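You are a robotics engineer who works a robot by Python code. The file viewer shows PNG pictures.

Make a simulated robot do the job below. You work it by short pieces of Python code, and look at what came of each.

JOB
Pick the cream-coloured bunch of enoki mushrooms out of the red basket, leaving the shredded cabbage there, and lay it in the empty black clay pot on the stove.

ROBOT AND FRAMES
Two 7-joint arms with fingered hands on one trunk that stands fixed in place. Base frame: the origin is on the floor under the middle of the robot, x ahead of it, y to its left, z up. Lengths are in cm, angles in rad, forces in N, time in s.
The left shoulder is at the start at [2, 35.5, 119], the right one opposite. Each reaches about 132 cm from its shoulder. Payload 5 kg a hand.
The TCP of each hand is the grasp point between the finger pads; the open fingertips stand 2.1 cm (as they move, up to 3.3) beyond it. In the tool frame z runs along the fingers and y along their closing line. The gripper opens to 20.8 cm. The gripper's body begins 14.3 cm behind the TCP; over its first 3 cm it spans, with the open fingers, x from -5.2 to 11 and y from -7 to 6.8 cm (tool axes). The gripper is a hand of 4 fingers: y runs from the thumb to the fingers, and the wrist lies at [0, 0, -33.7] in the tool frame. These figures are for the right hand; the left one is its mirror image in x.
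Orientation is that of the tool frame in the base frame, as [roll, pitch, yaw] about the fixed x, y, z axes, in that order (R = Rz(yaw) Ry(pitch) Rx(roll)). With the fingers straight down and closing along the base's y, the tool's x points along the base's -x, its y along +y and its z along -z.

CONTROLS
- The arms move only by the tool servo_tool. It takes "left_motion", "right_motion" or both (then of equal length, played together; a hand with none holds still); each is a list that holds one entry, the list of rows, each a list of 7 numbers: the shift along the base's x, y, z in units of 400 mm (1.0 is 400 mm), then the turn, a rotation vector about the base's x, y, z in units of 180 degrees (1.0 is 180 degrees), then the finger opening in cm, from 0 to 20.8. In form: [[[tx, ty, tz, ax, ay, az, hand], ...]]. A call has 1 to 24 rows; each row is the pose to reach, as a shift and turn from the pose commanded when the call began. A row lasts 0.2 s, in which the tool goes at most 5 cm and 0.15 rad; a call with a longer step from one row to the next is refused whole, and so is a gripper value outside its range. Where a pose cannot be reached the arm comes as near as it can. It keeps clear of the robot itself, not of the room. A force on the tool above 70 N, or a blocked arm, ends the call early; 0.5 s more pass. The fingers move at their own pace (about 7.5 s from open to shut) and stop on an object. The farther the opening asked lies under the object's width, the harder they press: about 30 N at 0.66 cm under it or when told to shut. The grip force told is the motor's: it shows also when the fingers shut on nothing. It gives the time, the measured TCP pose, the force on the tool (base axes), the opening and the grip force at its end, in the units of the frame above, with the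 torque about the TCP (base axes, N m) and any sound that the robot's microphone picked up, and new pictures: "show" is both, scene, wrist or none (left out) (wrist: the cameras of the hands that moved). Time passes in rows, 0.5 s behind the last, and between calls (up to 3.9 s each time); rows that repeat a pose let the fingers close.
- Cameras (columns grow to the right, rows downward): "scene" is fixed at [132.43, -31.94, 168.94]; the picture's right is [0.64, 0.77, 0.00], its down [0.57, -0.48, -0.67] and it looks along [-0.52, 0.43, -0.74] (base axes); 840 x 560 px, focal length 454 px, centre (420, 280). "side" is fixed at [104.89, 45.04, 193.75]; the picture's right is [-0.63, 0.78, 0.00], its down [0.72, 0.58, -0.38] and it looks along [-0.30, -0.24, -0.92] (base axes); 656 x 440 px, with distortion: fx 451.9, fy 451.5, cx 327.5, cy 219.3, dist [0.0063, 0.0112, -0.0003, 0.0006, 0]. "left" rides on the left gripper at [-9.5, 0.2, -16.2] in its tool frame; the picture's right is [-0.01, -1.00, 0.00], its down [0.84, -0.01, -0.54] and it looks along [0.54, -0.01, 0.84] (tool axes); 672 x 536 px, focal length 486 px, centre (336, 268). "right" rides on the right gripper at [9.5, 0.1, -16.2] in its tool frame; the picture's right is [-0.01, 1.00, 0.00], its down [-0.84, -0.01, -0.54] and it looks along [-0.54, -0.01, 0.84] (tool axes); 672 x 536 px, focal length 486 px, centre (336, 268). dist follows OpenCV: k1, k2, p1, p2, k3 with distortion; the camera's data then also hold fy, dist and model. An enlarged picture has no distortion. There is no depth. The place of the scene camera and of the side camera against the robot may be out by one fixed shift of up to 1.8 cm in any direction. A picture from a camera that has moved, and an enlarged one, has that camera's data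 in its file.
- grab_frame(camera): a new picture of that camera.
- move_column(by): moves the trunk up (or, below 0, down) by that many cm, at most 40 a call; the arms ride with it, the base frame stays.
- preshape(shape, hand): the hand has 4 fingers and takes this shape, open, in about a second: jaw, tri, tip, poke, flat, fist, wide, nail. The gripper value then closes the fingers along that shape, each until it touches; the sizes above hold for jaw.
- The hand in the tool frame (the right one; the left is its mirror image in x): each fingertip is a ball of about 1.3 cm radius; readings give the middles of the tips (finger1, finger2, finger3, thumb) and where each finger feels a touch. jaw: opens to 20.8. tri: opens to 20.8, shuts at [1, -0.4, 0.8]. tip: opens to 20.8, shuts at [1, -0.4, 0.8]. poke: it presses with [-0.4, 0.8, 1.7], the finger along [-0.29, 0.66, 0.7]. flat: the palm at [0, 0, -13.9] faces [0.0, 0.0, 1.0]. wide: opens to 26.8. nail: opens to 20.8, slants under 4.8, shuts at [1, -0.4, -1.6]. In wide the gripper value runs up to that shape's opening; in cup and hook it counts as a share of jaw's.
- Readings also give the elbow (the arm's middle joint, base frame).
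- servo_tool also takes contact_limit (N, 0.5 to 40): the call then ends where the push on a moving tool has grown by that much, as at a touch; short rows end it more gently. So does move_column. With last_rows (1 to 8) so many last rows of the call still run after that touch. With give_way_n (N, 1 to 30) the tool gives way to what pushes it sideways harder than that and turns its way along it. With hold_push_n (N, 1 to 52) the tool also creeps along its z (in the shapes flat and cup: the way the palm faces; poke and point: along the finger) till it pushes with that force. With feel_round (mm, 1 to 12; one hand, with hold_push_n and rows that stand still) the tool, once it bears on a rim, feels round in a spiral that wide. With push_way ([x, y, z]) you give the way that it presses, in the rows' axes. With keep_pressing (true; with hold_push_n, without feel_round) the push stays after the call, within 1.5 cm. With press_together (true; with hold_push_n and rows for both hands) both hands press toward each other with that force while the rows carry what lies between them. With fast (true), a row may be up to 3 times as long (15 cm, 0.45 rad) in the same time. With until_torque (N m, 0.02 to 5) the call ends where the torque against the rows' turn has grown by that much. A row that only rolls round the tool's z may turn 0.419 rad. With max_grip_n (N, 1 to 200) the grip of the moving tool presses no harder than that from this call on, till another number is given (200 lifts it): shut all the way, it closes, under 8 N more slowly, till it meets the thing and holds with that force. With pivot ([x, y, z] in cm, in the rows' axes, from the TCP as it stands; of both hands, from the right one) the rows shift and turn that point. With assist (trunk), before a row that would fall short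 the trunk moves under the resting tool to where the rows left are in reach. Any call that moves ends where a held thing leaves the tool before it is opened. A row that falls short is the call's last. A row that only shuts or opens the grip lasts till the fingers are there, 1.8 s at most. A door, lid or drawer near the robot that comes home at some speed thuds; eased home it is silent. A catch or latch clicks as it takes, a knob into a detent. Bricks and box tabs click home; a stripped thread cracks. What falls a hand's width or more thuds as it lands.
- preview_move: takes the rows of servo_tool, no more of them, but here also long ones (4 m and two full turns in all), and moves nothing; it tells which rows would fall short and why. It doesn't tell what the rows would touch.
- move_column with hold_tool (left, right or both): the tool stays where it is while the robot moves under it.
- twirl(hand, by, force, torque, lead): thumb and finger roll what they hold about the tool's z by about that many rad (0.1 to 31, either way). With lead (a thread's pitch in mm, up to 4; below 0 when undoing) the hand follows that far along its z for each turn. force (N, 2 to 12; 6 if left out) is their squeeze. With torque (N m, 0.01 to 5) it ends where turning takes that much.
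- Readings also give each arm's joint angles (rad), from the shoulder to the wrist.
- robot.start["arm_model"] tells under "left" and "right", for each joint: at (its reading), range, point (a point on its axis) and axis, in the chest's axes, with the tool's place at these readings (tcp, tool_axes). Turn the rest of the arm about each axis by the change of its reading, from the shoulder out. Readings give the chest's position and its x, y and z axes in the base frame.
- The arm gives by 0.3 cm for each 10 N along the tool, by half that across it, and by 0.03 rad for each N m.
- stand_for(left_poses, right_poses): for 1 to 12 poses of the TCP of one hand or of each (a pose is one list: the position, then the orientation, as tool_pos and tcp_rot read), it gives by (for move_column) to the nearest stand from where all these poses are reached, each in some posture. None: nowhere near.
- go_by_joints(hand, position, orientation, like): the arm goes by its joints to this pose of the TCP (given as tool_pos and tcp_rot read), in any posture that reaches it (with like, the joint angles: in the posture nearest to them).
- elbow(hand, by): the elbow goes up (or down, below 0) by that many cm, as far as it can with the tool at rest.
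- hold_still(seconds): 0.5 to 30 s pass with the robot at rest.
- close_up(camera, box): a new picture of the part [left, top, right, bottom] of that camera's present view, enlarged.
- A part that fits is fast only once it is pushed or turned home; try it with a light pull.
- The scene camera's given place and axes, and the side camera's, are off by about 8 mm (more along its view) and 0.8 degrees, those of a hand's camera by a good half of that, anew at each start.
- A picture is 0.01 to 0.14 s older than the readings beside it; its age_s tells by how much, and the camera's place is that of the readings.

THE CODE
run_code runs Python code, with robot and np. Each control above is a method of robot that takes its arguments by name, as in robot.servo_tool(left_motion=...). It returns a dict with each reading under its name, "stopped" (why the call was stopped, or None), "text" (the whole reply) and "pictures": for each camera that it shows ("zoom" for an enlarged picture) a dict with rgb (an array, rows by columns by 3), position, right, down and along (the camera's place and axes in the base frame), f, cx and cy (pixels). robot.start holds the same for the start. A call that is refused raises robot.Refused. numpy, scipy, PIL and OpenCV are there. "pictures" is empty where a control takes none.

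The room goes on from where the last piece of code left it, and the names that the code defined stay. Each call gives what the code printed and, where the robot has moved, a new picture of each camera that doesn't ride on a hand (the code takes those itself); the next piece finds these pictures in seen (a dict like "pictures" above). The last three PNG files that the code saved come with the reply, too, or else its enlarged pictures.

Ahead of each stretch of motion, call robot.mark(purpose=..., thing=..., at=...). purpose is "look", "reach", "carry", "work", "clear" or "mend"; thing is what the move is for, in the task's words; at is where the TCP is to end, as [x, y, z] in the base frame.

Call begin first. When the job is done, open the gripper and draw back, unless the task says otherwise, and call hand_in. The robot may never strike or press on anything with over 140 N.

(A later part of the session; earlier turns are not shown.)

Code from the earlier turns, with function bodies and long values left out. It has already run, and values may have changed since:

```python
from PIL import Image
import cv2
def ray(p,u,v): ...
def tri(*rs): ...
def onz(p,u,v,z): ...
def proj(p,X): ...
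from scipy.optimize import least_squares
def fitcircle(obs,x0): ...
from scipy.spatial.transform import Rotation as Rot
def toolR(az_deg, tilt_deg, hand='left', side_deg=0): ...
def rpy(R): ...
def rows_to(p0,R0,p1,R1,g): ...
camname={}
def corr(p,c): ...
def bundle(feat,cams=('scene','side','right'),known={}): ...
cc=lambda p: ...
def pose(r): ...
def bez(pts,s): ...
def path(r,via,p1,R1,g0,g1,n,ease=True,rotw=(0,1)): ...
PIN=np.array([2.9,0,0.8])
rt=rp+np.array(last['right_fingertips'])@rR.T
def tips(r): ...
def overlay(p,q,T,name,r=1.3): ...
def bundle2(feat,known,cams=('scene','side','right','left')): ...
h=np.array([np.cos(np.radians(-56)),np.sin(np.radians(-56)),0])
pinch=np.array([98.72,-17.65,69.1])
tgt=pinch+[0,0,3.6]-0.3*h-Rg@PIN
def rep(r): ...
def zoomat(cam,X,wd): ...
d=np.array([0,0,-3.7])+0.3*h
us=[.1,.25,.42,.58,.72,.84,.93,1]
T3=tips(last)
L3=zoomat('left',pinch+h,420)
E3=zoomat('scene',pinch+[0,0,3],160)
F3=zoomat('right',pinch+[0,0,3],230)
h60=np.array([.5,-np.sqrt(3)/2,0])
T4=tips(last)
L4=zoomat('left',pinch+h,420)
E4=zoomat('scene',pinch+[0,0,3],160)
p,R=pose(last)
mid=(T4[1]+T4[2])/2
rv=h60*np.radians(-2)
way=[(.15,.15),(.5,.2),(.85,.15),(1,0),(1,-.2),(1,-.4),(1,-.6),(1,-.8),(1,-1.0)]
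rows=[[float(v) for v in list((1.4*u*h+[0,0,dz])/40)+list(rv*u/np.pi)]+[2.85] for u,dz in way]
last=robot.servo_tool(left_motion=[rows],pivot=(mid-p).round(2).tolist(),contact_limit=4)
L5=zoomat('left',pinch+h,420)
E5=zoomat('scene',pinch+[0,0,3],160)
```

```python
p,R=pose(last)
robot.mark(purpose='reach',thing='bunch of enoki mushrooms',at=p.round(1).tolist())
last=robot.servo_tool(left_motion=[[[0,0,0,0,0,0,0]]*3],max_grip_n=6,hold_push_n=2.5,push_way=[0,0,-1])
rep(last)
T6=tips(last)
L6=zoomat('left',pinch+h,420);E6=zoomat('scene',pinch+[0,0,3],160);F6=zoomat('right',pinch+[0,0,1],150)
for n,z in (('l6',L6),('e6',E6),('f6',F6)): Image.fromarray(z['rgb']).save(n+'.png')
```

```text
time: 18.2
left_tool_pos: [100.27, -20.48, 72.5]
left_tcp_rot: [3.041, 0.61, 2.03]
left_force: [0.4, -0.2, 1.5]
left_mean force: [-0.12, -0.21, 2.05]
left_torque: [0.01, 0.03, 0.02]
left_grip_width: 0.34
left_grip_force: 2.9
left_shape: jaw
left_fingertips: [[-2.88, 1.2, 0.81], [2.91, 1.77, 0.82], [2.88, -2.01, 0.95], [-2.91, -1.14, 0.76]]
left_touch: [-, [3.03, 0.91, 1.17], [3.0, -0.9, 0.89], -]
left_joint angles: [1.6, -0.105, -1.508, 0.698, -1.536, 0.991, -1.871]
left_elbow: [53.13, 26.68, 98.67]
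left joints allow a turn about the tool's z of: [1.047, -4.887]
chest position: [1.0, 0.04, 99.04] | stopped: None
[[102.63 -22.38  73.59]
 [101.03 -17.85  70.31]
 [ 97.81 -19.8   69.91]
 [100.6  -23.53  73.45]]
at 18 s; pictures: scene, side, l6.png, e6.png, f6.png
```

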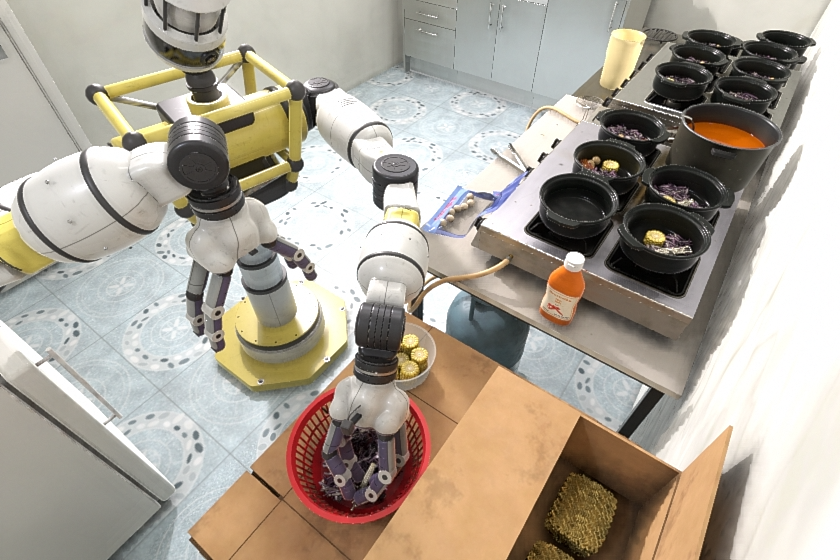

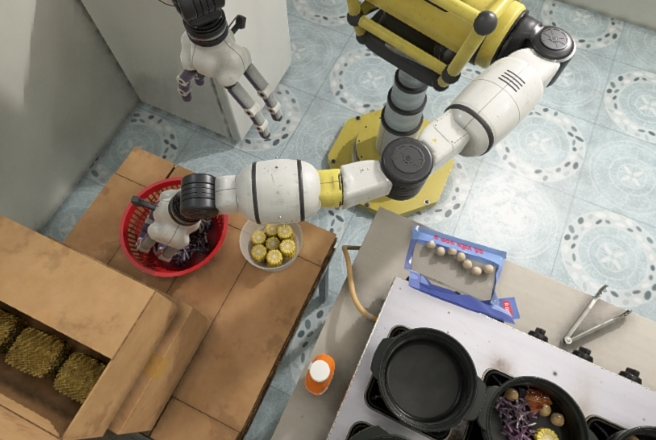

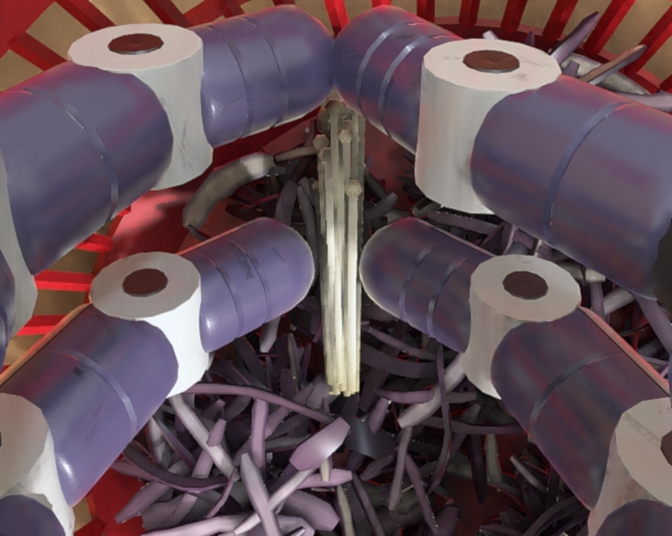

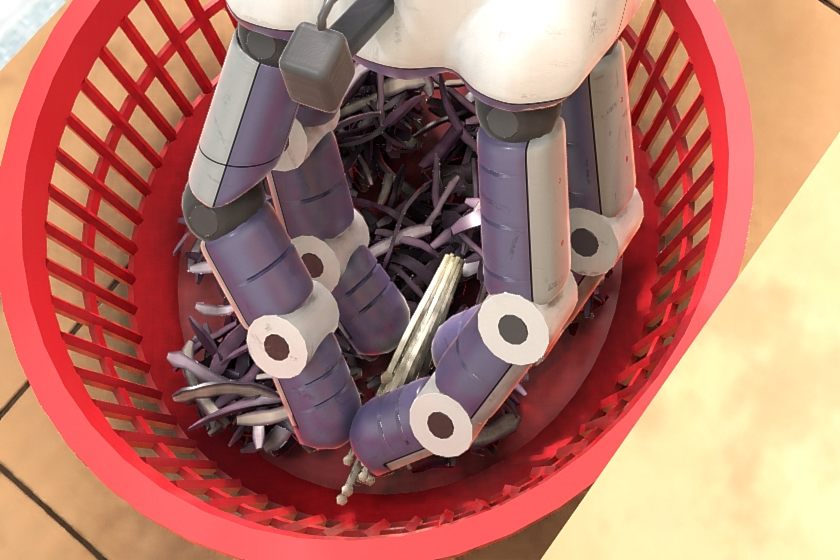

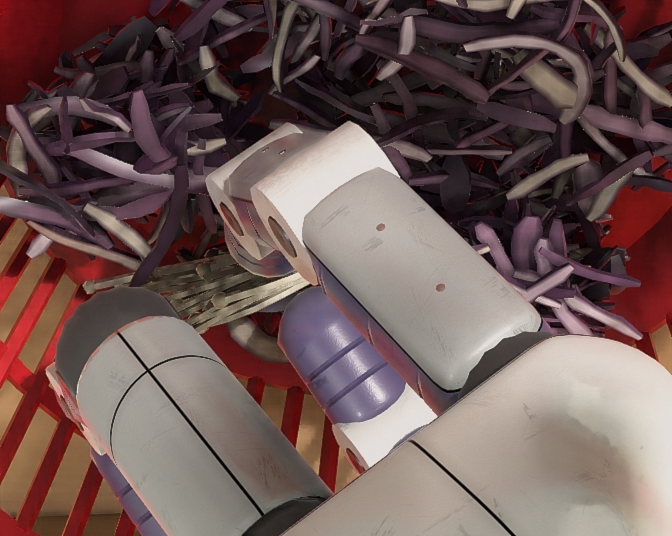

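```python
p,R=pose(last)
dzs=[.4,1.0,1.8,2.7,3.8,5.0,6.2,7.2,7.8,8.0]
rows=[[float(v) for v in (np.array([0,0,dz])-h*1.5*(dz/8)**2)/40]+[0,0,0,0] for dz in dzs]
robot.mark(purpose='carry',thing='bunch of enoki mushrooms',at=(p+[0,0,8]-1.5*h).round(1).tolist())
last=robot.servo_tool(left_motion=[rows])
rep(last)
T7=tips(last);m=(T7[1]+T7[2])/2
L7=zoomat('left',m,420);E7=zoomat('scene',m-[0,0,2],160);F7=zoomat('right',m-[0,0,2],230);D7=zoomat('side',m,110)
for n,z in (('l7',L7),('e7',E7),('f7',F7)): Image.fromarray(z['rgb']).save(n+'.png')
```

```text
time: 20.7
left_tool_pos: [99.44, -19.18, 80.41]
left_tcp_rot: [3.041, 0.61, 2.03]
left_force: [-0.2, -0.4, 0.5]
left_torque: [0.02, 0.02, -0.01]
left_grip_width: 0.37
left_grip_force: 3.1
left_shape: jaw
left_fingertips: [[-2.88, 1.2, 0.81], [2.91, 1.77, 0.82], [2.88, -2.01, 0.95], [-2.91, -1.14, 0.76]]
left_touch: [-, [2.94, 0.72, 0.85], [2.9, -0.88, 0.8], -]
left_joint angles: [1.681, -0.065, -1.482, 0.764, -1.515, 1.065, -1.833]
left_elbow: [53.35, 28.8, 102.9]
left joints allow a turn about the tool's z of: [1.047, -4.887]
chest position: [1.01, 0.04, 99.04] | stopped: None
[[101.8  -21.08  81.5 ]
 [100.2  -16.55  78.22]
 [ 96.98 -18.5   77.82]
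 [ 99.77 -22.23  81.36]]
at 21 s; pictures: scene, side, l7.png, e7.png, f7.png
```

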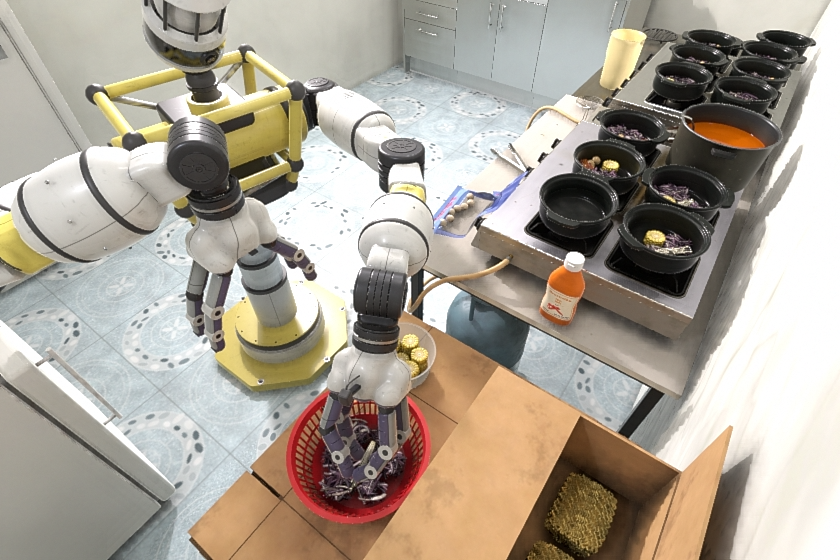

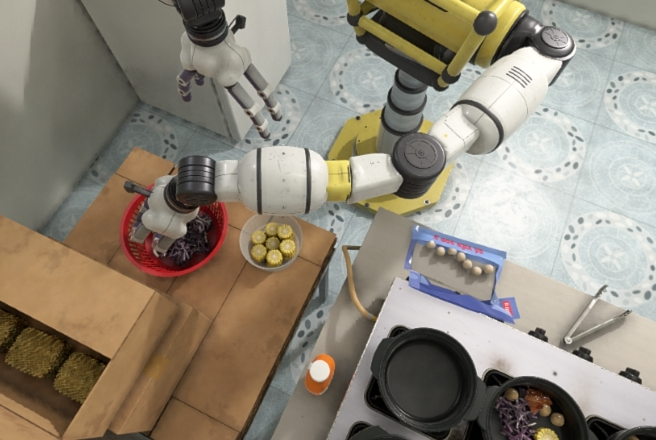

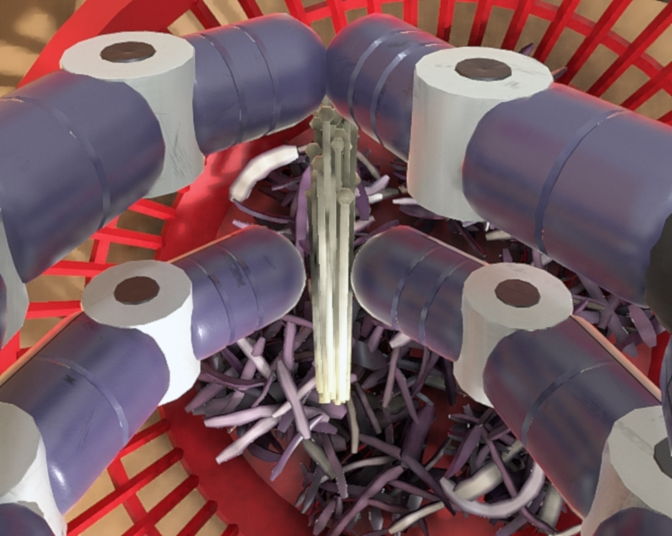

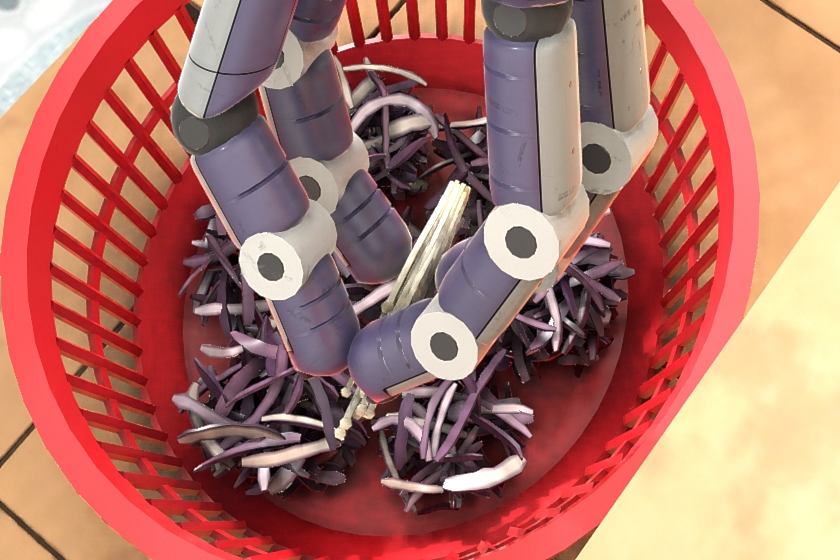

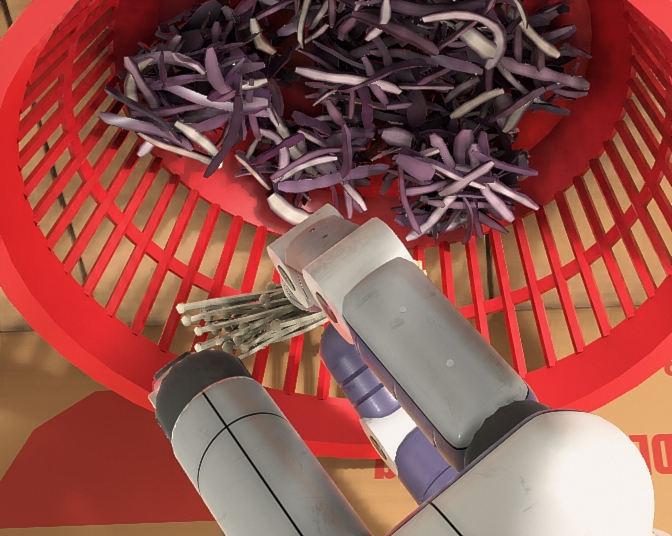

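```python
PS=zoomat('scene',[88.1,57.6,97],140);PD=zoomat('side',[88.1,57.6,99],170)
def gam(p): return (255*(p['rgb']/255.)**0.5).astype(np.uint8)
def ring(im,q,c,r,col):
    pts=proj(q,np.array([[c[0]+r*np.cos(k),c[1]+r*np.sin(k),c[2]] for k in np.linspace(0,6.283,60)]))
    for u in pts.round().astype(int): cv2.circle(im,tuple(int(x) for x in u),1,col,-1)
for n,q in (('ps',PS),('pd',PD)):
    im=gam(q).copy();ring(im,cc(q),[88.13,57.62,99.55],9.86,(0,255,0))
    Image.fromarray(im).resize((im.shape[1]*3//2,im.shape[0]*3//2),Image.LANCZOS).save(n+'.png')
p,R=pose(last)
for n,e,xx in (('f1 distal',(443,346),-4.1),('f1 middle',(521,242),-4.1),('f1 base',(511,22),-4.1),('th distal',(269,267),-4.1),('th middle',(193,132),-4.1),('f2 middle',(596,158),1.7),('f3 distal',(308,188),1.7)):
    o,d=ray(cc(E7),*e);o=(o-p)@R;d=d@R;print(n,o+d*(xx-o[0])/d[0])
q=tri(ray(cc(E7),460,186),ray(cc(L7),333,402));print('root',q,(q[0]-p)@R);root_t=(q[0]-p)@R
q=tri(ray(cc(E7),340,434),ray(cc(F7),181,308));print('cap',q,(q[0]-p)@R);cap_t=(q[0]-p)@R
```

```text
f1 distal [-4.1   3.91 -1.53]
f1 middle [-4.1   6.23 -6.43]
f1 base [ -4.1    4.84 -14.27]
th distal [-4.1  -2.99 -2.2 ]
th middle [-4.1 -6.5 -6.4]
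f2 middle [ 1.7   6.66 -6.59]
f3 distal [ 1.7  -4.49 -1.58]
root (array([ 96.87, -14.32,  77.31]), [0.05, 0.05]) [ 6.28 -0.09 -0.62]
cap (array([101.22, -23.25,  76.41]), [0.1, 0.1]) [-1.35 -0.79  5.77]
at 21 s; pictures: ps.png, pd.png
```

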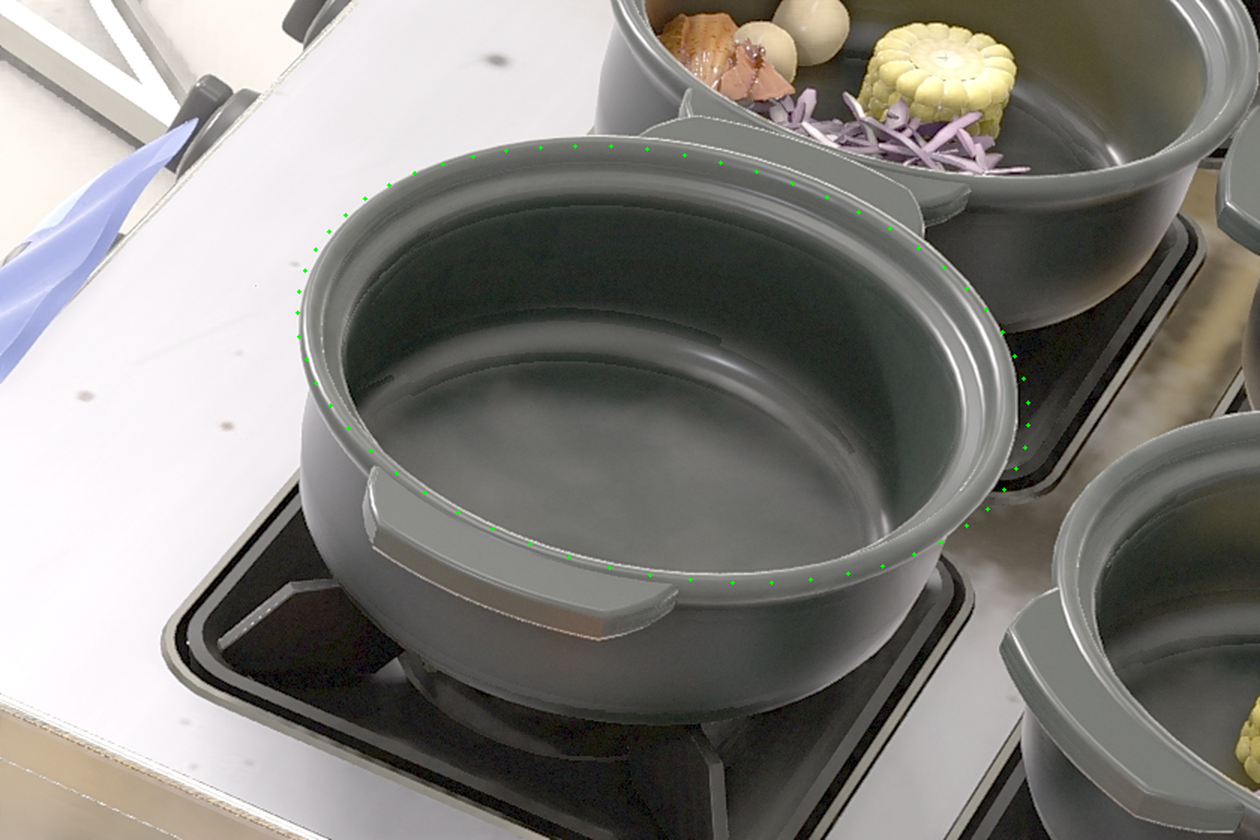

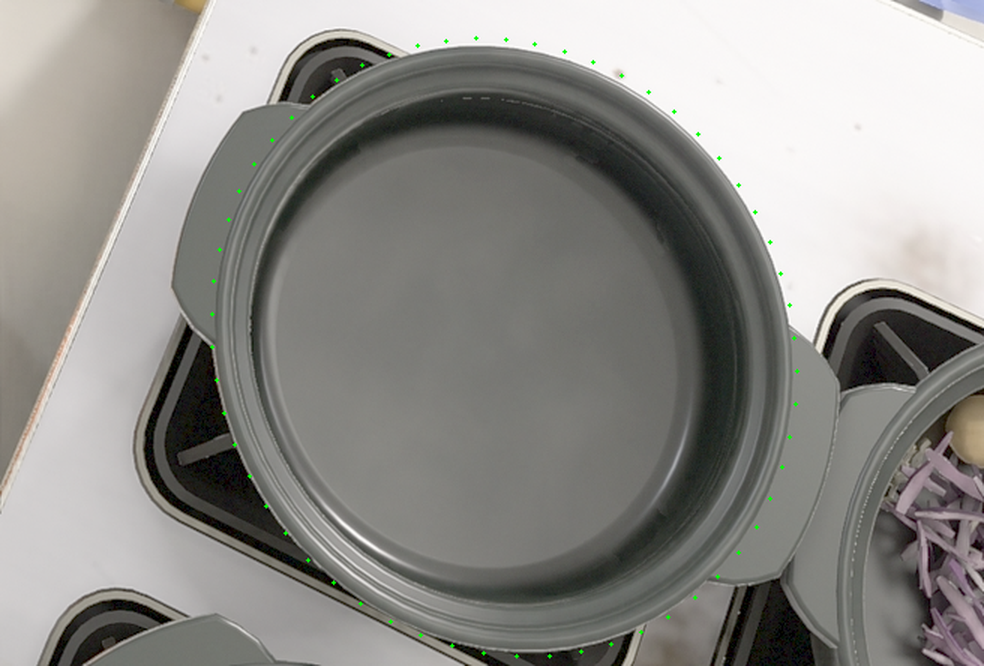

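```python
def fitell(obs,x0):
    def res(x):
        r=[]
        for p,pts in obs:
            for u,v in pts:
                q=onz(p,u,v,x[2])[:2]-x[:2];c,s_=np.cos(x[5]),np.sin(x[5])
                r.append((np.hypot((q@[c,s_])/x[3],(q@[-s_,c])/x[4])-1)*9)
        return r
    s=least_squares(res,x0);return s.x.round(2),np.abs(s.fun).max().round(2)
sc=lambda L:[(u/1.5,v/1.5) for u,v in L]
outer=fitell([(cc(PS),sc([(300,330),(600,136),(1017,395),(740,603),(400,178),(850,200),(945,537),(345,445)])),(cc(PD),sc([(480,46),(217,320),(791,360),(530,649),(310,105),(690,145),(300,557),(700,587)]))],[88,57.6,99.5,9.4,10.1,.2])
ledge=fitell([(cc(PS),sc([(343,355),(600,205),(953,420),(420,248),(750,228),(880,300),(925,500)])),(cc(PD),sc([(485,95),(253,330),(737,360),(520,604),(320,162),(640,155),(320,517),(680,530)]))],[88,57.6,98.5,8,8.5,.2])
floor=fitell([(cc(PS),sc([(570,361),(450,382),(375,435),(700,380),(800,440),(860,520)])),(cc(PD),sc([(470,146),(276,340),(678,370),(490,568),(335,205),(610,205),(345,505),(625,510)]))],[88,57.6,92,7,7.5,.2])
print(outer,ledge,floor,sep='\n')
```

```text
(array([88.18, 57.57, 99.51,  9.66, 10.16,  0.5 ]), np.float64(0.51))
(array([88.24, 57.63, 98.63,  8.21,  8.29,  0.48]), np.float64(0.32))
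(array([88.14, 58.07, 93.61,  7.08,  7.2 ,  0.94]), np.float64(0.27))
at 21 s; pictures: none, as the robot has not moved
```

```python
def path2(r,via,p1,R1,g0,g1,n,ramp=4,rotw=(0,1)):
    p0,R0=pose(r);pts=[p0]+list(via)+[p1]
    ss=np.linspace(0,1,400);Q=np.array([bez(pts,s) for s in ss]);L=np.r_[0,np.cumsum(np.linalg.norm(np.diff(Q,axis=0),axis=1))]
    v=np.array([min(1,(i+.7)/ramp,(n-i-.3)/ramp) for i in range(n)]);U=np.cumsum(v)/v.sum()
    rv=Rot.from_matrix(R1@R0.T).as_rotvec();rows=[];poses=[]
    for u in U:
        p=bez(pts,np.interp(u*L[-1],L,ss));k=np.clip((u-rotw[0])/(rotw[1]-rotw[0]),0,1)
        rows.append([float(x) for x in list((p-p0)/40)+list(rv*k/np.pi)+[g0+(g1-g0)*u]]);poses.append((p,Rot.from_rotvec(rv*k).as_matrix()@R0))
    d=np.diff(np.array([[0]*7]+rows),axis=0)
    print('max step cm',(np.linalg.norm(d[:,:3],axis=1)*40).max().round(2),'rad',(np.linalg.norm(d[:,3:6],axis=1)*np.pi).max().round(3))
    return rows,poses
Rp=toolR(10,31,'left',0)
over=np.array([88.2,57.6,104.5])-Rp@PIN
rows,poses=path2(last,[[91,-10,105],[84,46,119]],over,Rp,0,0,24,ramp=4.5)
for p,R in poses:
    pts=p+np.array([[sx*4.1,sy*yy,zz] for sx in(-1,1) for sy in (-1,1) for yy,zz in((3,2),(8,-6.5),(7,-14),(5,-30))]+[root_t,cap_t,[-11,0,-16]])@R.T
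    near=pts[(pts[:,1]<10)&(pts[:,2]<106)]
    print(p,'lowest',pts[:,2].min().round(1),'carton',((np.array([110,4.5])-near[:,:2])@[.97,.245]).min().round(1) if len(near) else '-','bottle',np.linalg.norm(pts-[100.3,40.2,98.3],axis=1).min().round(1),'right hand',np.linalg.norm(pts[:,None]-rt[None],axis=2).min().round(1))
p0,R0=pose(last)
print(robot.preview_move(left_motion=[rows[1::2]+[rows_to(p0,R0,over-[0,0,10],Rp,0)]])['text'])
```

```text
max step cm 4.53 rad 0.062
[ 99.23 -18.94  81.03] lowest 76.8 carton 9.2 bottle 41.0 right hand 18.8
[ 98.71 -18.27  82.52] lowest 78.3 carton 9.6 bottle 40.9 right hand 18.6
[ 97.91 -17.    84.79] lowest 80.6 carton 10.1 bottle 40.8 right hand 18.8
[ 96.88 -14.92  87.69] lowest 83.5 carton 10.7 bottle 40.6 right hand 18.9
[ 95.7  -11.98  90.92] lowest 86.7 carton 11.3 bottle 40.0 right hand 17.5
[94.62 -8.69 93.84] lowest 89.7 carton 11.8 bottle 37.6 right hand 17.0
[93.62 -5.15 96.48] lowest 92.3 carton 12.1 bottle 35.4 right hand 17.6
[92.71 -1.41 98.86] lowest 94.7 carton 13.2 bottle 32.3 right hand 17.7
[ 91.87   2.48 101.01] lowest 96.9 carton 12.9 bottle 29.5 right hand 18.7
[ 91.1    6.5  102.96] lowest 98.9 carton 12.6 bottle 27.0 right hand 20.6
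[ 90.41  10.62 104.7 ] lowest 100.6 carton 14.8 bottle 24.8 right hand 23.0
[ 89.79  14.83 106.25] lowest 102.2 carton - bottle 23.3 right hand 25.8
[ 89.24  19.11 107.61] lowest 103.5 carton - bottle 21.8 right hand 28.9
[ 88.77  23.46 108.79] lowest 104.7 carton - bottle 19.5 right hand 32.3
[ 88.38  27.86 109.76] lowest 105.6 carton - bottle 17.4 right hand 35.8
[ 88.09  32.32 110.51] lowest 106.4 carton - bottle 14.9 right hand 39.4
[ 87.9   36.81 111.02] lowest 106.9 carton - bottle 12.8 right hand 43.0
[ 87.85  41.33 111.23] lowest 107.1 carton - bottle 12.1 right hand 46.7
[ 87.97  45.86 111.07] lowest 106.9 carton - bottle 12.8 right hand 50.5
[ 88.33  50.32 110.41] lowest 106.2 carton - bottle 14.6 right hand 54.1
[ 88.89  53.83 109.34] lowest 105.1 carton - bottle 16.6 right hand 57.0
[ 89.51  56.18 108.13] lowest 103.9 carton - bottle 18.0 right hand 59.0
[ 90.01  57.48 107.14] lowest 102.9 carton - bottle 18.5 right hand 60.0
[ 90.24  57.96 106.68] lowest 102.4 carton - bottle 18.6 right hand 60.4
every row is in reach
left fingertips at the last pose, as now bent (base frame): [[92.9, 59.6, 97.5], [87.9, 59.3, 94.5], [88.6, 55.6, 94.4], [93.3, 57.3, 97.4]]
at 21 s; pictures: scene, side
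```

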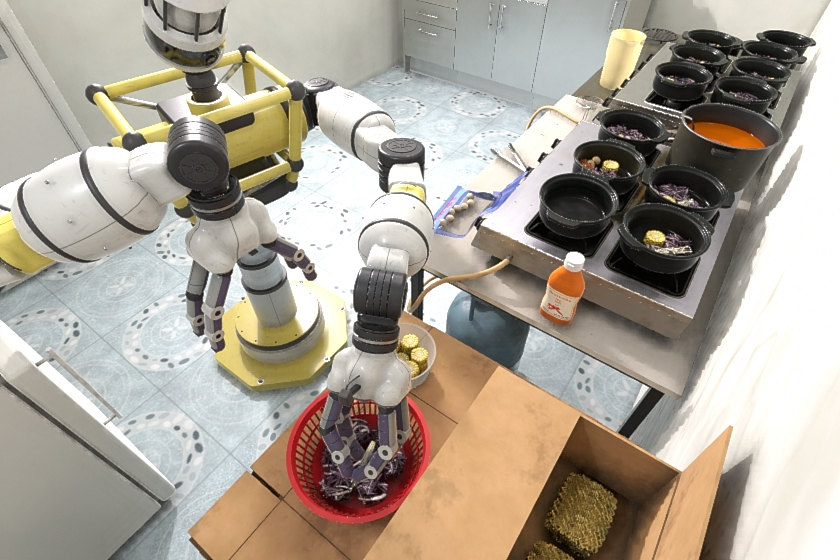

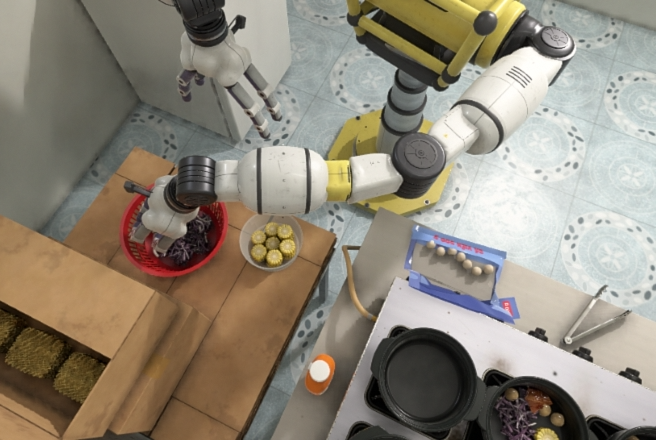

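```python
robot.mark(purpose='carry',thing='bunch of enoki mushrooms',at=over.round(1).tolist())
last=robot.servo_tool(left_motion=[rows])
rep(last)
T8=tips(last);m=(T8[1]+T8[2])/2
L8=robot.grab_frame(camera='left')['pictures']['left'];camname[id(L8)]='left'
E8=zoomat('scene',m-[0,0,3],170);D8=zoomat('side',m-[0,0,3],200)
for n,q in (('l8',L8),('e8',E8),('d8',D8)):
    im=(255*(q['rgb']/255.)**0.7).astype(np.uint8);ring(im,cc(q),[88.2,57.6,98.6],8.25,(255,255,0));ring(im,cc(q),[88.2,57.6,93.4],7.1,(255,0,0))
    overlay(dict(rgb=im),cc(q),T8,n+'.png')
```

```text
time: 25.9
left_tool_pos: [90.18, 57.87, 106.54]
left_tcp_rot: [3.14, 0.543, -2.966]
left_force: [-0.8, 0.1, -0.6]
left_torque: [0.04, -0.03, 0.04]
left_grip_width: 0.37
left_grip_force: 3.0
left_shape: jaw
left_fingertips: [[-2.88, 1.2, 0.81], [2.97, 1.79, 0.93], [2.88, -2.01, 0.95], [-2.91, -1.14, 0.76]]
left_touch: [-, [2.83, 0.65, 0.79], [2.94, -0.93, 0.81], -]
left_joint angles: [2.11, 0.883, -1.6, 1.349, -1.663, 1.55, -0.951]
left_elbow: [33.91, 72.6, 115.57]
left joints allow a turn about the tool's z of: [1.92, -3.84]
chest position: [1.01, 0.04, 99.05] | stopped: None
[[ 92.81  59.56 107.34]
 [ 87.84  59.27 104.21]
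 [ 88.59  55.55 104.24]
 [ 93.22  57.25 107.39]]
at 26 s; pictures: scene, side, l8.png, e8.png, d8.png
```

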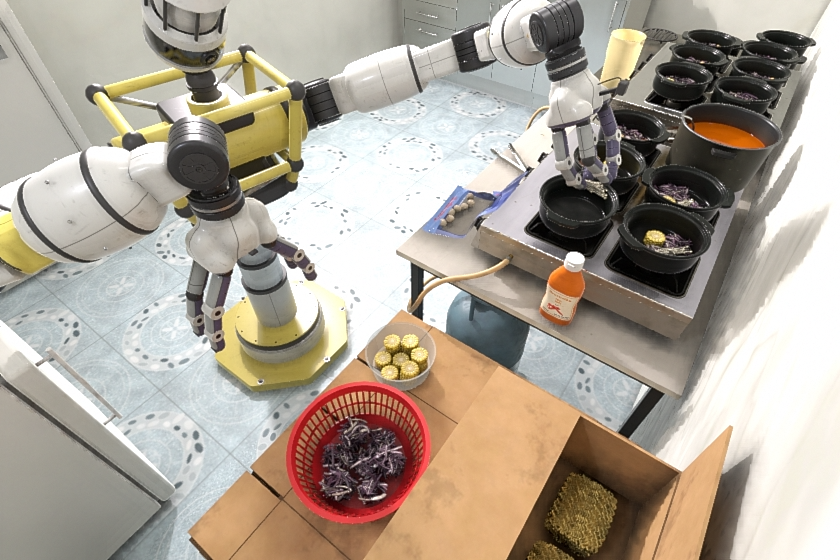

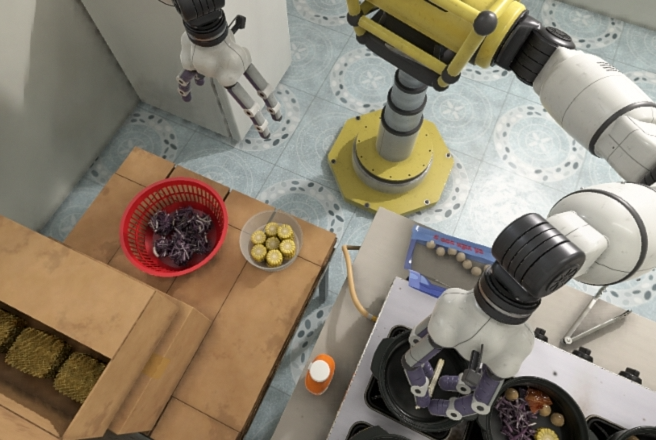

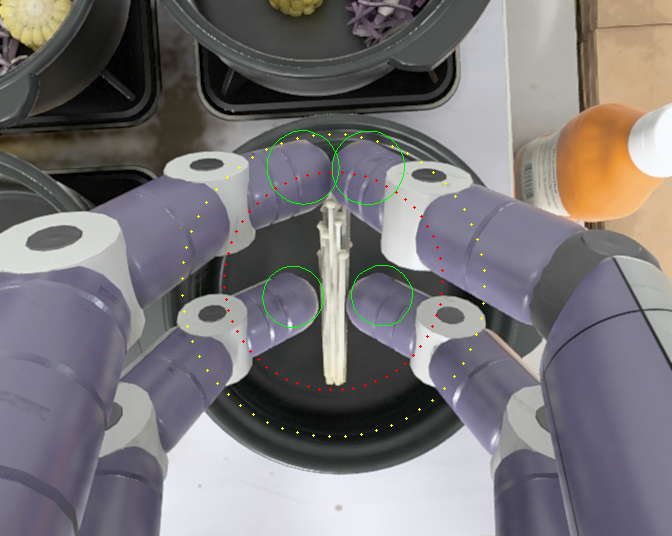

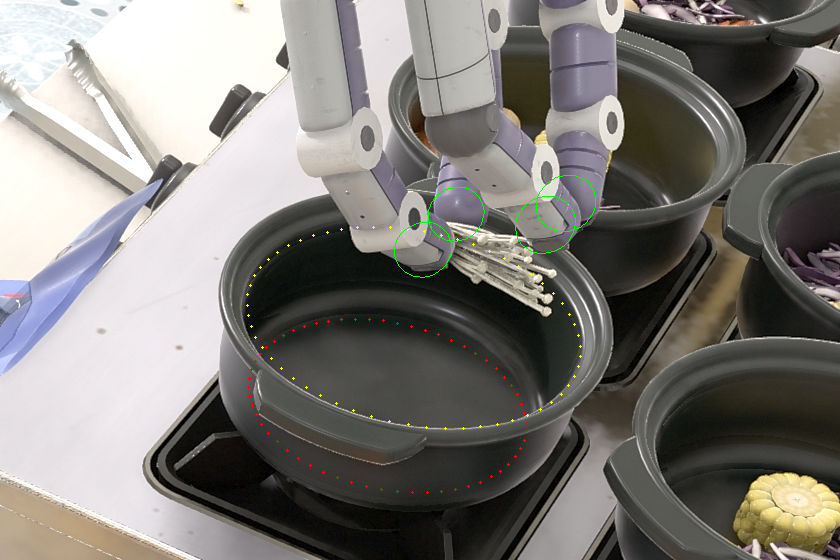

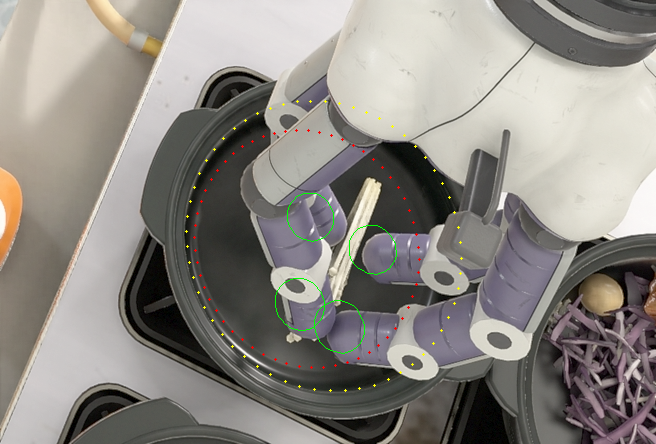

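```python
dzs=[.4,.9,1.4,1.9,2.4,2.9,3.4,3.9,4.4,4.9,5.4,5.9,6.4,6.9,7.4,7.9,8.3,8.6,8.85,9.1,9.3,9.5,9.7,9.9]
rows=[[float(v) for v in np.array([-.15*min(1,dz/4),0,-dz])/40]+[0,0,0,0] for dz in dzs]
robot.mark(purpose='carry',thing='bunch of enoki mushrooms',at=(over-[.15,0,9.7]).round(1).tolist())
last=robot.servo_tool(left_motion=[rows],contact_limit=3)
rep(last)
T9=tips(last);m=(T9[1]+T9[2])/2
L9=robot.grab_frame(camera='left')['pictures']['left'];camname[id(L9)]='left'
E9=zoomat('scene',m+[0,0,3],170);D9=zoomat('side',m+[0,0,3],200)
for n,q in (('l9',L9),('e9',E9),('d9',D9)):
    Image.fromarray((255*(q['rgb']/255.)**0.7).astype(np.uint8)).save(n+'.png')
```

```text
time: 30.4
left_tool_pos: [90.19, 57.8, 98.42]
left_tcp_rot: [3.136, 0.544, -2.966]
left_force: [0.3, -1.6, 2.2]
left_torque: [0.1, 0.05, 0.06]
left_grip_width: 0.33
left_grip_force: 3.0
left_shape: jaw
left_fingertips: [[-2.88, 1.2, 0.81], [2.94, 1.84, 0.87], [2.88, -2.01, 0.95], [-2.91, -1.14, 0.76]]
left_touch: [-, [2.97, 0.67, 0.78], [2.93, -0.9, 0.89], -]
left_joint angles: [2.021, 0.946, -1.611, 1.464, -1.712, 1.471, -0.885]
left_elbow: [33.19, 74.8, 112.23]
left joints allow a turn about the tool's z of: [2.094, -3.84]
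chest position: [1.01, 0.03, 99.05]
stopped in row 19 (left hand): the force on the tool changed by as much as was asked; the commanded pose now lies on the row's line, as far along as the tool got | stopped: stopped in row 19 (left hand): the force on the tool changed by as much as was asked; the commanded pose now lies on the row's line, as far along as the tool got
[[92.82 59.49 99.22]
 [87.83 59.25 96.16]
 [88.6  55.48 96.11]
 [93.23 57.19 99.27]]
at 30 s; pictures: scene, side, l9.png, e9.png, d9.png
```

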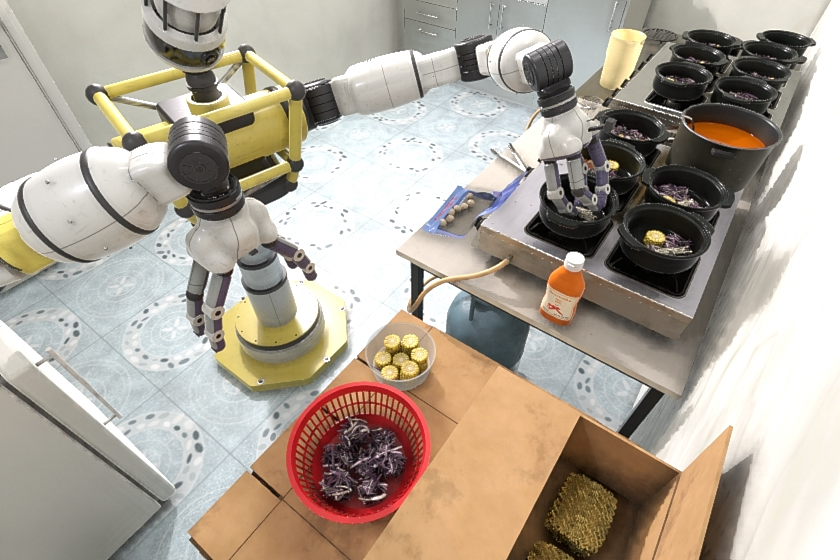

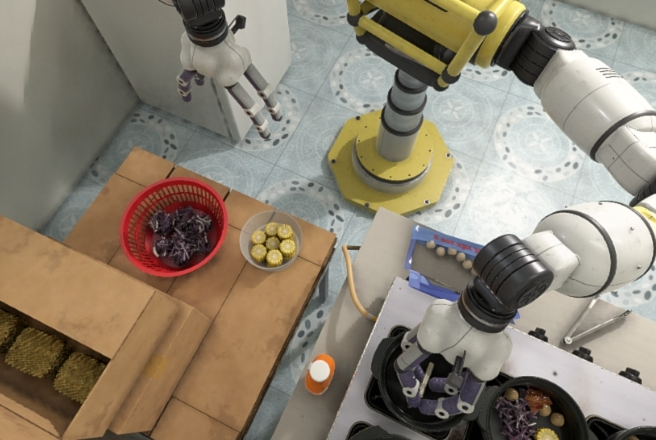

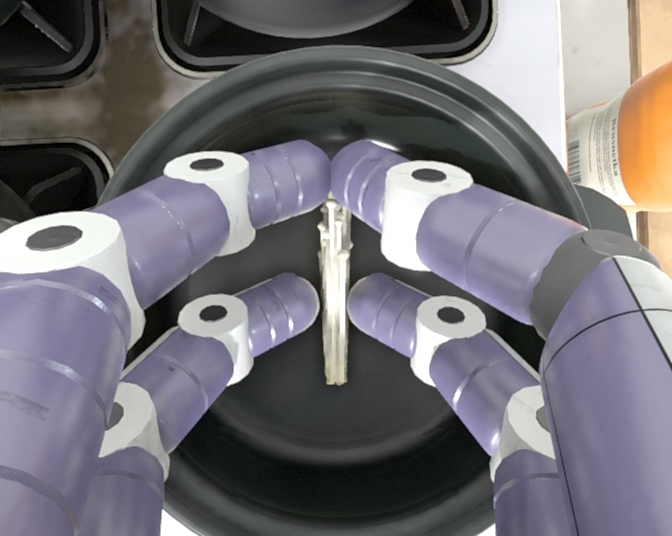

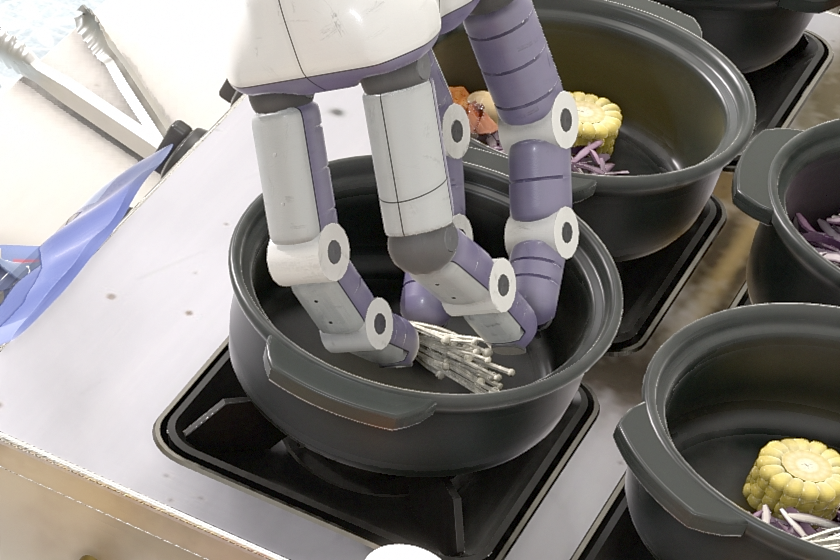

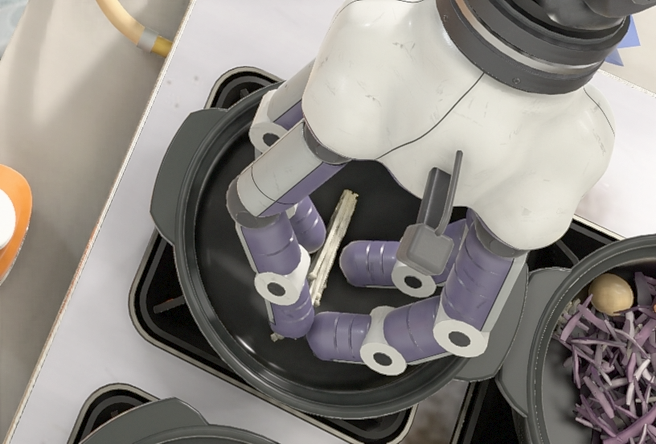

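```python
print('rim far',tri(ray(cc(L8),336,114),ray(cc(L9),337,45)))
print(fitell([(cc(PS),sc([(300,330),(600,136),(1017,395),(740,603),(400,178),(850,200),(945,537),(345,445)])),(cc(L8),[(336,114),(335,473),(184,412),(250,456),(420,453),(460,165),(235,144)]),(cc(L9),[(337,45),(180,101),(500,105),(105,195),(565,172),(200,536),(470,536)])],[88,57.6,99.5,9.4,10.1,.2]))
p,R=pose(last)
print('root',p+R@root_t,'cap',p+R@cap_t)
print(tri(ray(cc(L9),336,383),ray(cc(D9),350,193)))
for z in (92.8,93.2,93.6,94): print(z,onz(cc(PS),570/1.5,361/1.5,z),onz(cc(L9),336,437,z))
```

```text
rim far (array([ 96.87,  58.98, 100.46]), [0.1, 0.1])
(array([87.79, 57.52, 99.3 ,  9.52, 10.28,  0.45]), np.float64(0.73))
root [84.6  56.72 95.7 ] cap [94.4  57.78 94.18]
(array([85.5 , 56.73, 99.72]), [0.01, 0.01])
92.8 [82.4  63.93 92.8 ] [81.   55.85 92.8 ]
93.2 [82.66 63.42 93.2 ] [81.15 55.88 93.2 ]
93.6 [82.92 62.92 93.6 ] [81.3  55.91 93.6 ]
94 [83.19 62.41 94.  ] [81.44 55.94 94.  ]
at 30 s; pictures: none, as the robot has not moved
```

```python
p,R=pose(last)
hp=np.array([np.cos(np.radians(10)),np.sin(np.radians(10)),0]);npv=np.array([-hp[1],hp[0],0])
R2=toolR(10,26,'left',0)
rv=Rot.from_matrix(R2@Rp.T).as_rotvec()
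way=[(.3,.03),(.65,.12),(.9,.28),(1,.45),(1,.62),(1,.8)]
rows=[[float(v) for v in list((u*(.3*hp-.2*npv)-[0,0,dz])/40)+list(rv*u/np.pi)]+[0] for u,dz in way]
robot.mark(purpose='carry',thing='bunch of enoki mushrooms',at=(m+.3*hp-.2*npv-[0,0,.8]-R2@PIN).round(1).tolist())
last=robot.servo_tool(left_motion=[rows],pivot=(m-p).round(2).tolist(),contact_limit=3)
rep(last)
T9=tips(last);m=(T9[1]+T9[2])/2
L10=robot.grab_frame(camera='left')['pictures']['left'];camname[id(L10)]='left'
E10=zoomat('scene',m+[0,0,3],170);D10=zoomat('side',m+[0,0,3],200)
for n,q in (('l9',L10),('e9',E10),('d9',D10)):
    Image.fromarray((255*(q['rgb']/255.)**0.7).astype(np.uint8)).save(n+'.png')
```

```text
time: 31.8
left_tool_pos: [90.64, 57.84, 97.54]
left_tcp_rot: [3.141, 0.454, -2.967]
left_force: [0.9, 0.0, 2.4]
left_torque: [0.04, -0.01, -0.01]
left_grip_width: 0.33
left_grip_force: 2.8
left_shape: jaw
left_fingertips: [[-2.88, 1.2, 0.81], [2.94, 1.84, 0.87], [2.88, -2.01, 0.95], [-2.91, -1.14, 0.76]]
left_touch: [-, [3.25, 0.96, 1.3], [2.96, -0.88, 0.9], -]
left_joint angles: [2.011, 0.894, -1.609, 1.358, -1.655, 1.525, -0.942]
left_elbow: [35.27, 73.2, 112.51]
left joints allow a turn about the tool's z of: [1.92, -3.84]
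chest position: [1.0, 0.03, 99.05] | stopped: None
[[93.33 59.53 98.08]
 [88.09 59.26 95.47]
 [88.85 55.48 95.42]
 [93.74 57.23 98.13]]
at 32 s; pictures: scene, side, l9.png, e9.png, d9.png
```

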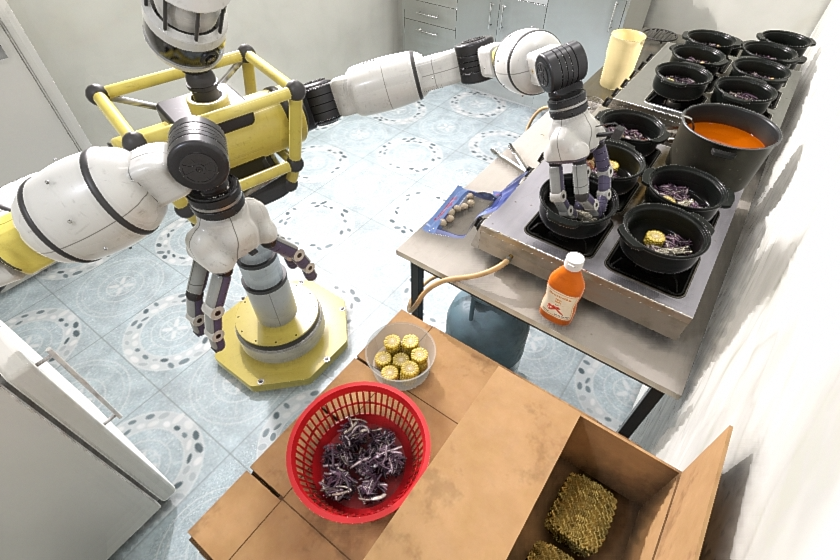

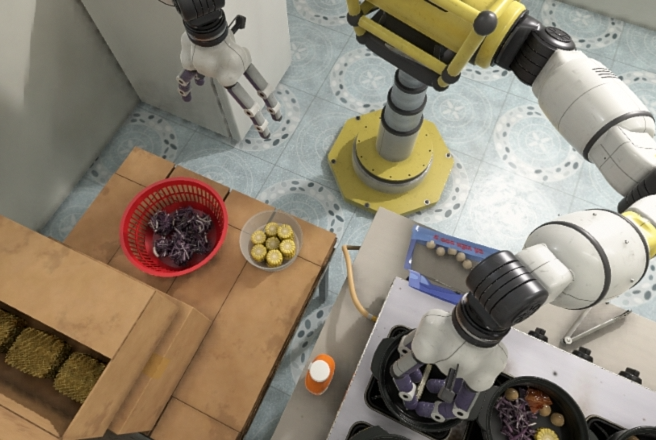

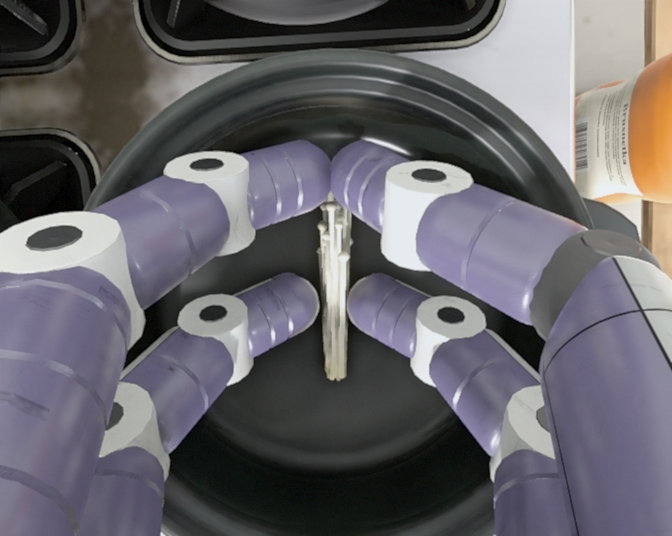

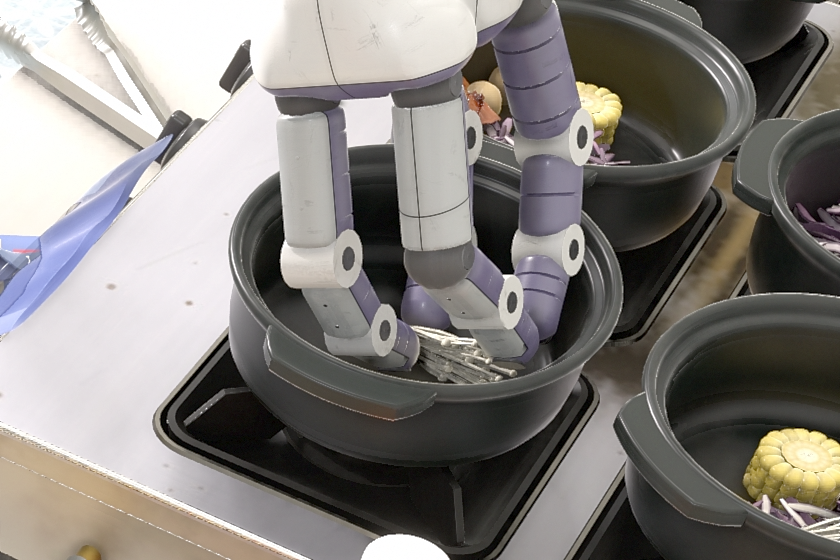

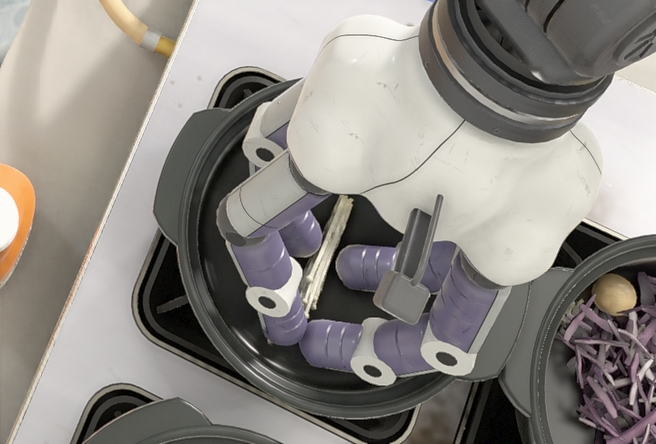

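```python
p,R=pose(last)
end=np.array([76,53,118.])
robot.mark(purpose='clear',thing='bunch of enoki mushrooms',at=(p+[0,0,.7]).round(1).tolist())
rows=[[0,0,dz/40,0,0,0,2.4] for dz in (.05,.12,.25,.45,.7)]
last=robot.servo_tool(left_motion=[rows])
rep(last)
ft=np.array(last['left_fingertips']);gap=ft[1,1]-ft[2,1]-2.6;print('gap',gap)
if gap>1.8 and last['stopped'] is None:
    p,R=pose(last)
    rows,poses=path2(last,[p+[-.5,0,10],p+[-2,-.5,18]],end,R2,2.4,2.4,16,ramp=4)
    for row,(q,_) in zip(rows,poses): row[6]=2.4 if q[2]<p[2]+6 else 8.0
    robot.mark(purpose='clear',thing='bunch of enoki mushrooms',at=end.tolist())
    last=robot.servo_tool(left_motion=[rows])
    rep(last)
for n,q in (('pot_s',zoomat('scene',[88.1,57.6,97],140)),('pot_d',zoomat('side',[88.1,57.6,99],170)),('bas',robot.close_up(camera='scene',box=[300,410,430,530])['pictures']['zoom'])):
    Image.fromarray(q['rgb']).save(n+'.png')
```

```text
time: 33.8
left_tool_pos: [90.42, 57.97, 98.05]
left_tcp_rot: [3.141, 0.454, -2.965]
left_force: [-0.4, 0.0, -0.7]
left_torque: [0.04, 0.02, -0.04]
left_grip_width: 2.41
left_grip_force: 0.0
left_shape: jaw
left_fingertips: [[-2.97, 2.44, 0.91], [2.96, 2.78, 0.91], [2.88, -2.45, 0.84], [-2.95, -2.44, 0.86]]
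left_joint angles: [2.016, 0.888, -1.606, 1.349, -1.653, 1.534, -0.948]
left_elbow: [35.27, 72.64, 112.34]
left joints allow a turn about the tool's z of: [1.92, -3.84]
chest position: [1.0, 0.04, 99.05] | stopped: None
[[93.01 60.91 98.54]
 [87.7  60.31 95.94]
 [88.67 55.17 96.03]
 [93.83 56.1  98.57]]
gap 2.6300000000000003
max step cm 2.27 rad 0.0
time: 37.3
left_tool_pos: [76.2, 52.83, 118.07]
left_tcp_rot: [3.14, 0.459, -2.964]
left_force: [-0.8, 0.1, 1.0]
left_torque: [0.0, 0.01, 0.01]
left_grip_width: 7.93
left_grip_force: 0.1
left_shape: jaw
left_fingertips: [[-2.87, 5.22, 0.9], [2.97, 5.27, 0.83], [2.88, -5.31, 0.78], [-2.89, -5.34, 0.9]]
left_joint angles: [2.267, 0.887, -1.503, 1.464, -1.532, 1.852, -0.836]
left_elbow: [30.41, 72.53, 121.04]
left joints allow a turn about the tool's z of: [2.094, -3.84]
chest position: [1.0, 0.03, 99.07] | stopped: None
[[ 78.2   58.49 118.54]
 [ 73.01  57.61 116.02]
 [ 74.94  47.21 116.09]
 [ 80.09  48.1  118.54]]
at 37 s; pictures: scene, side, pot_s.png, pot_d.png, bas.png
```

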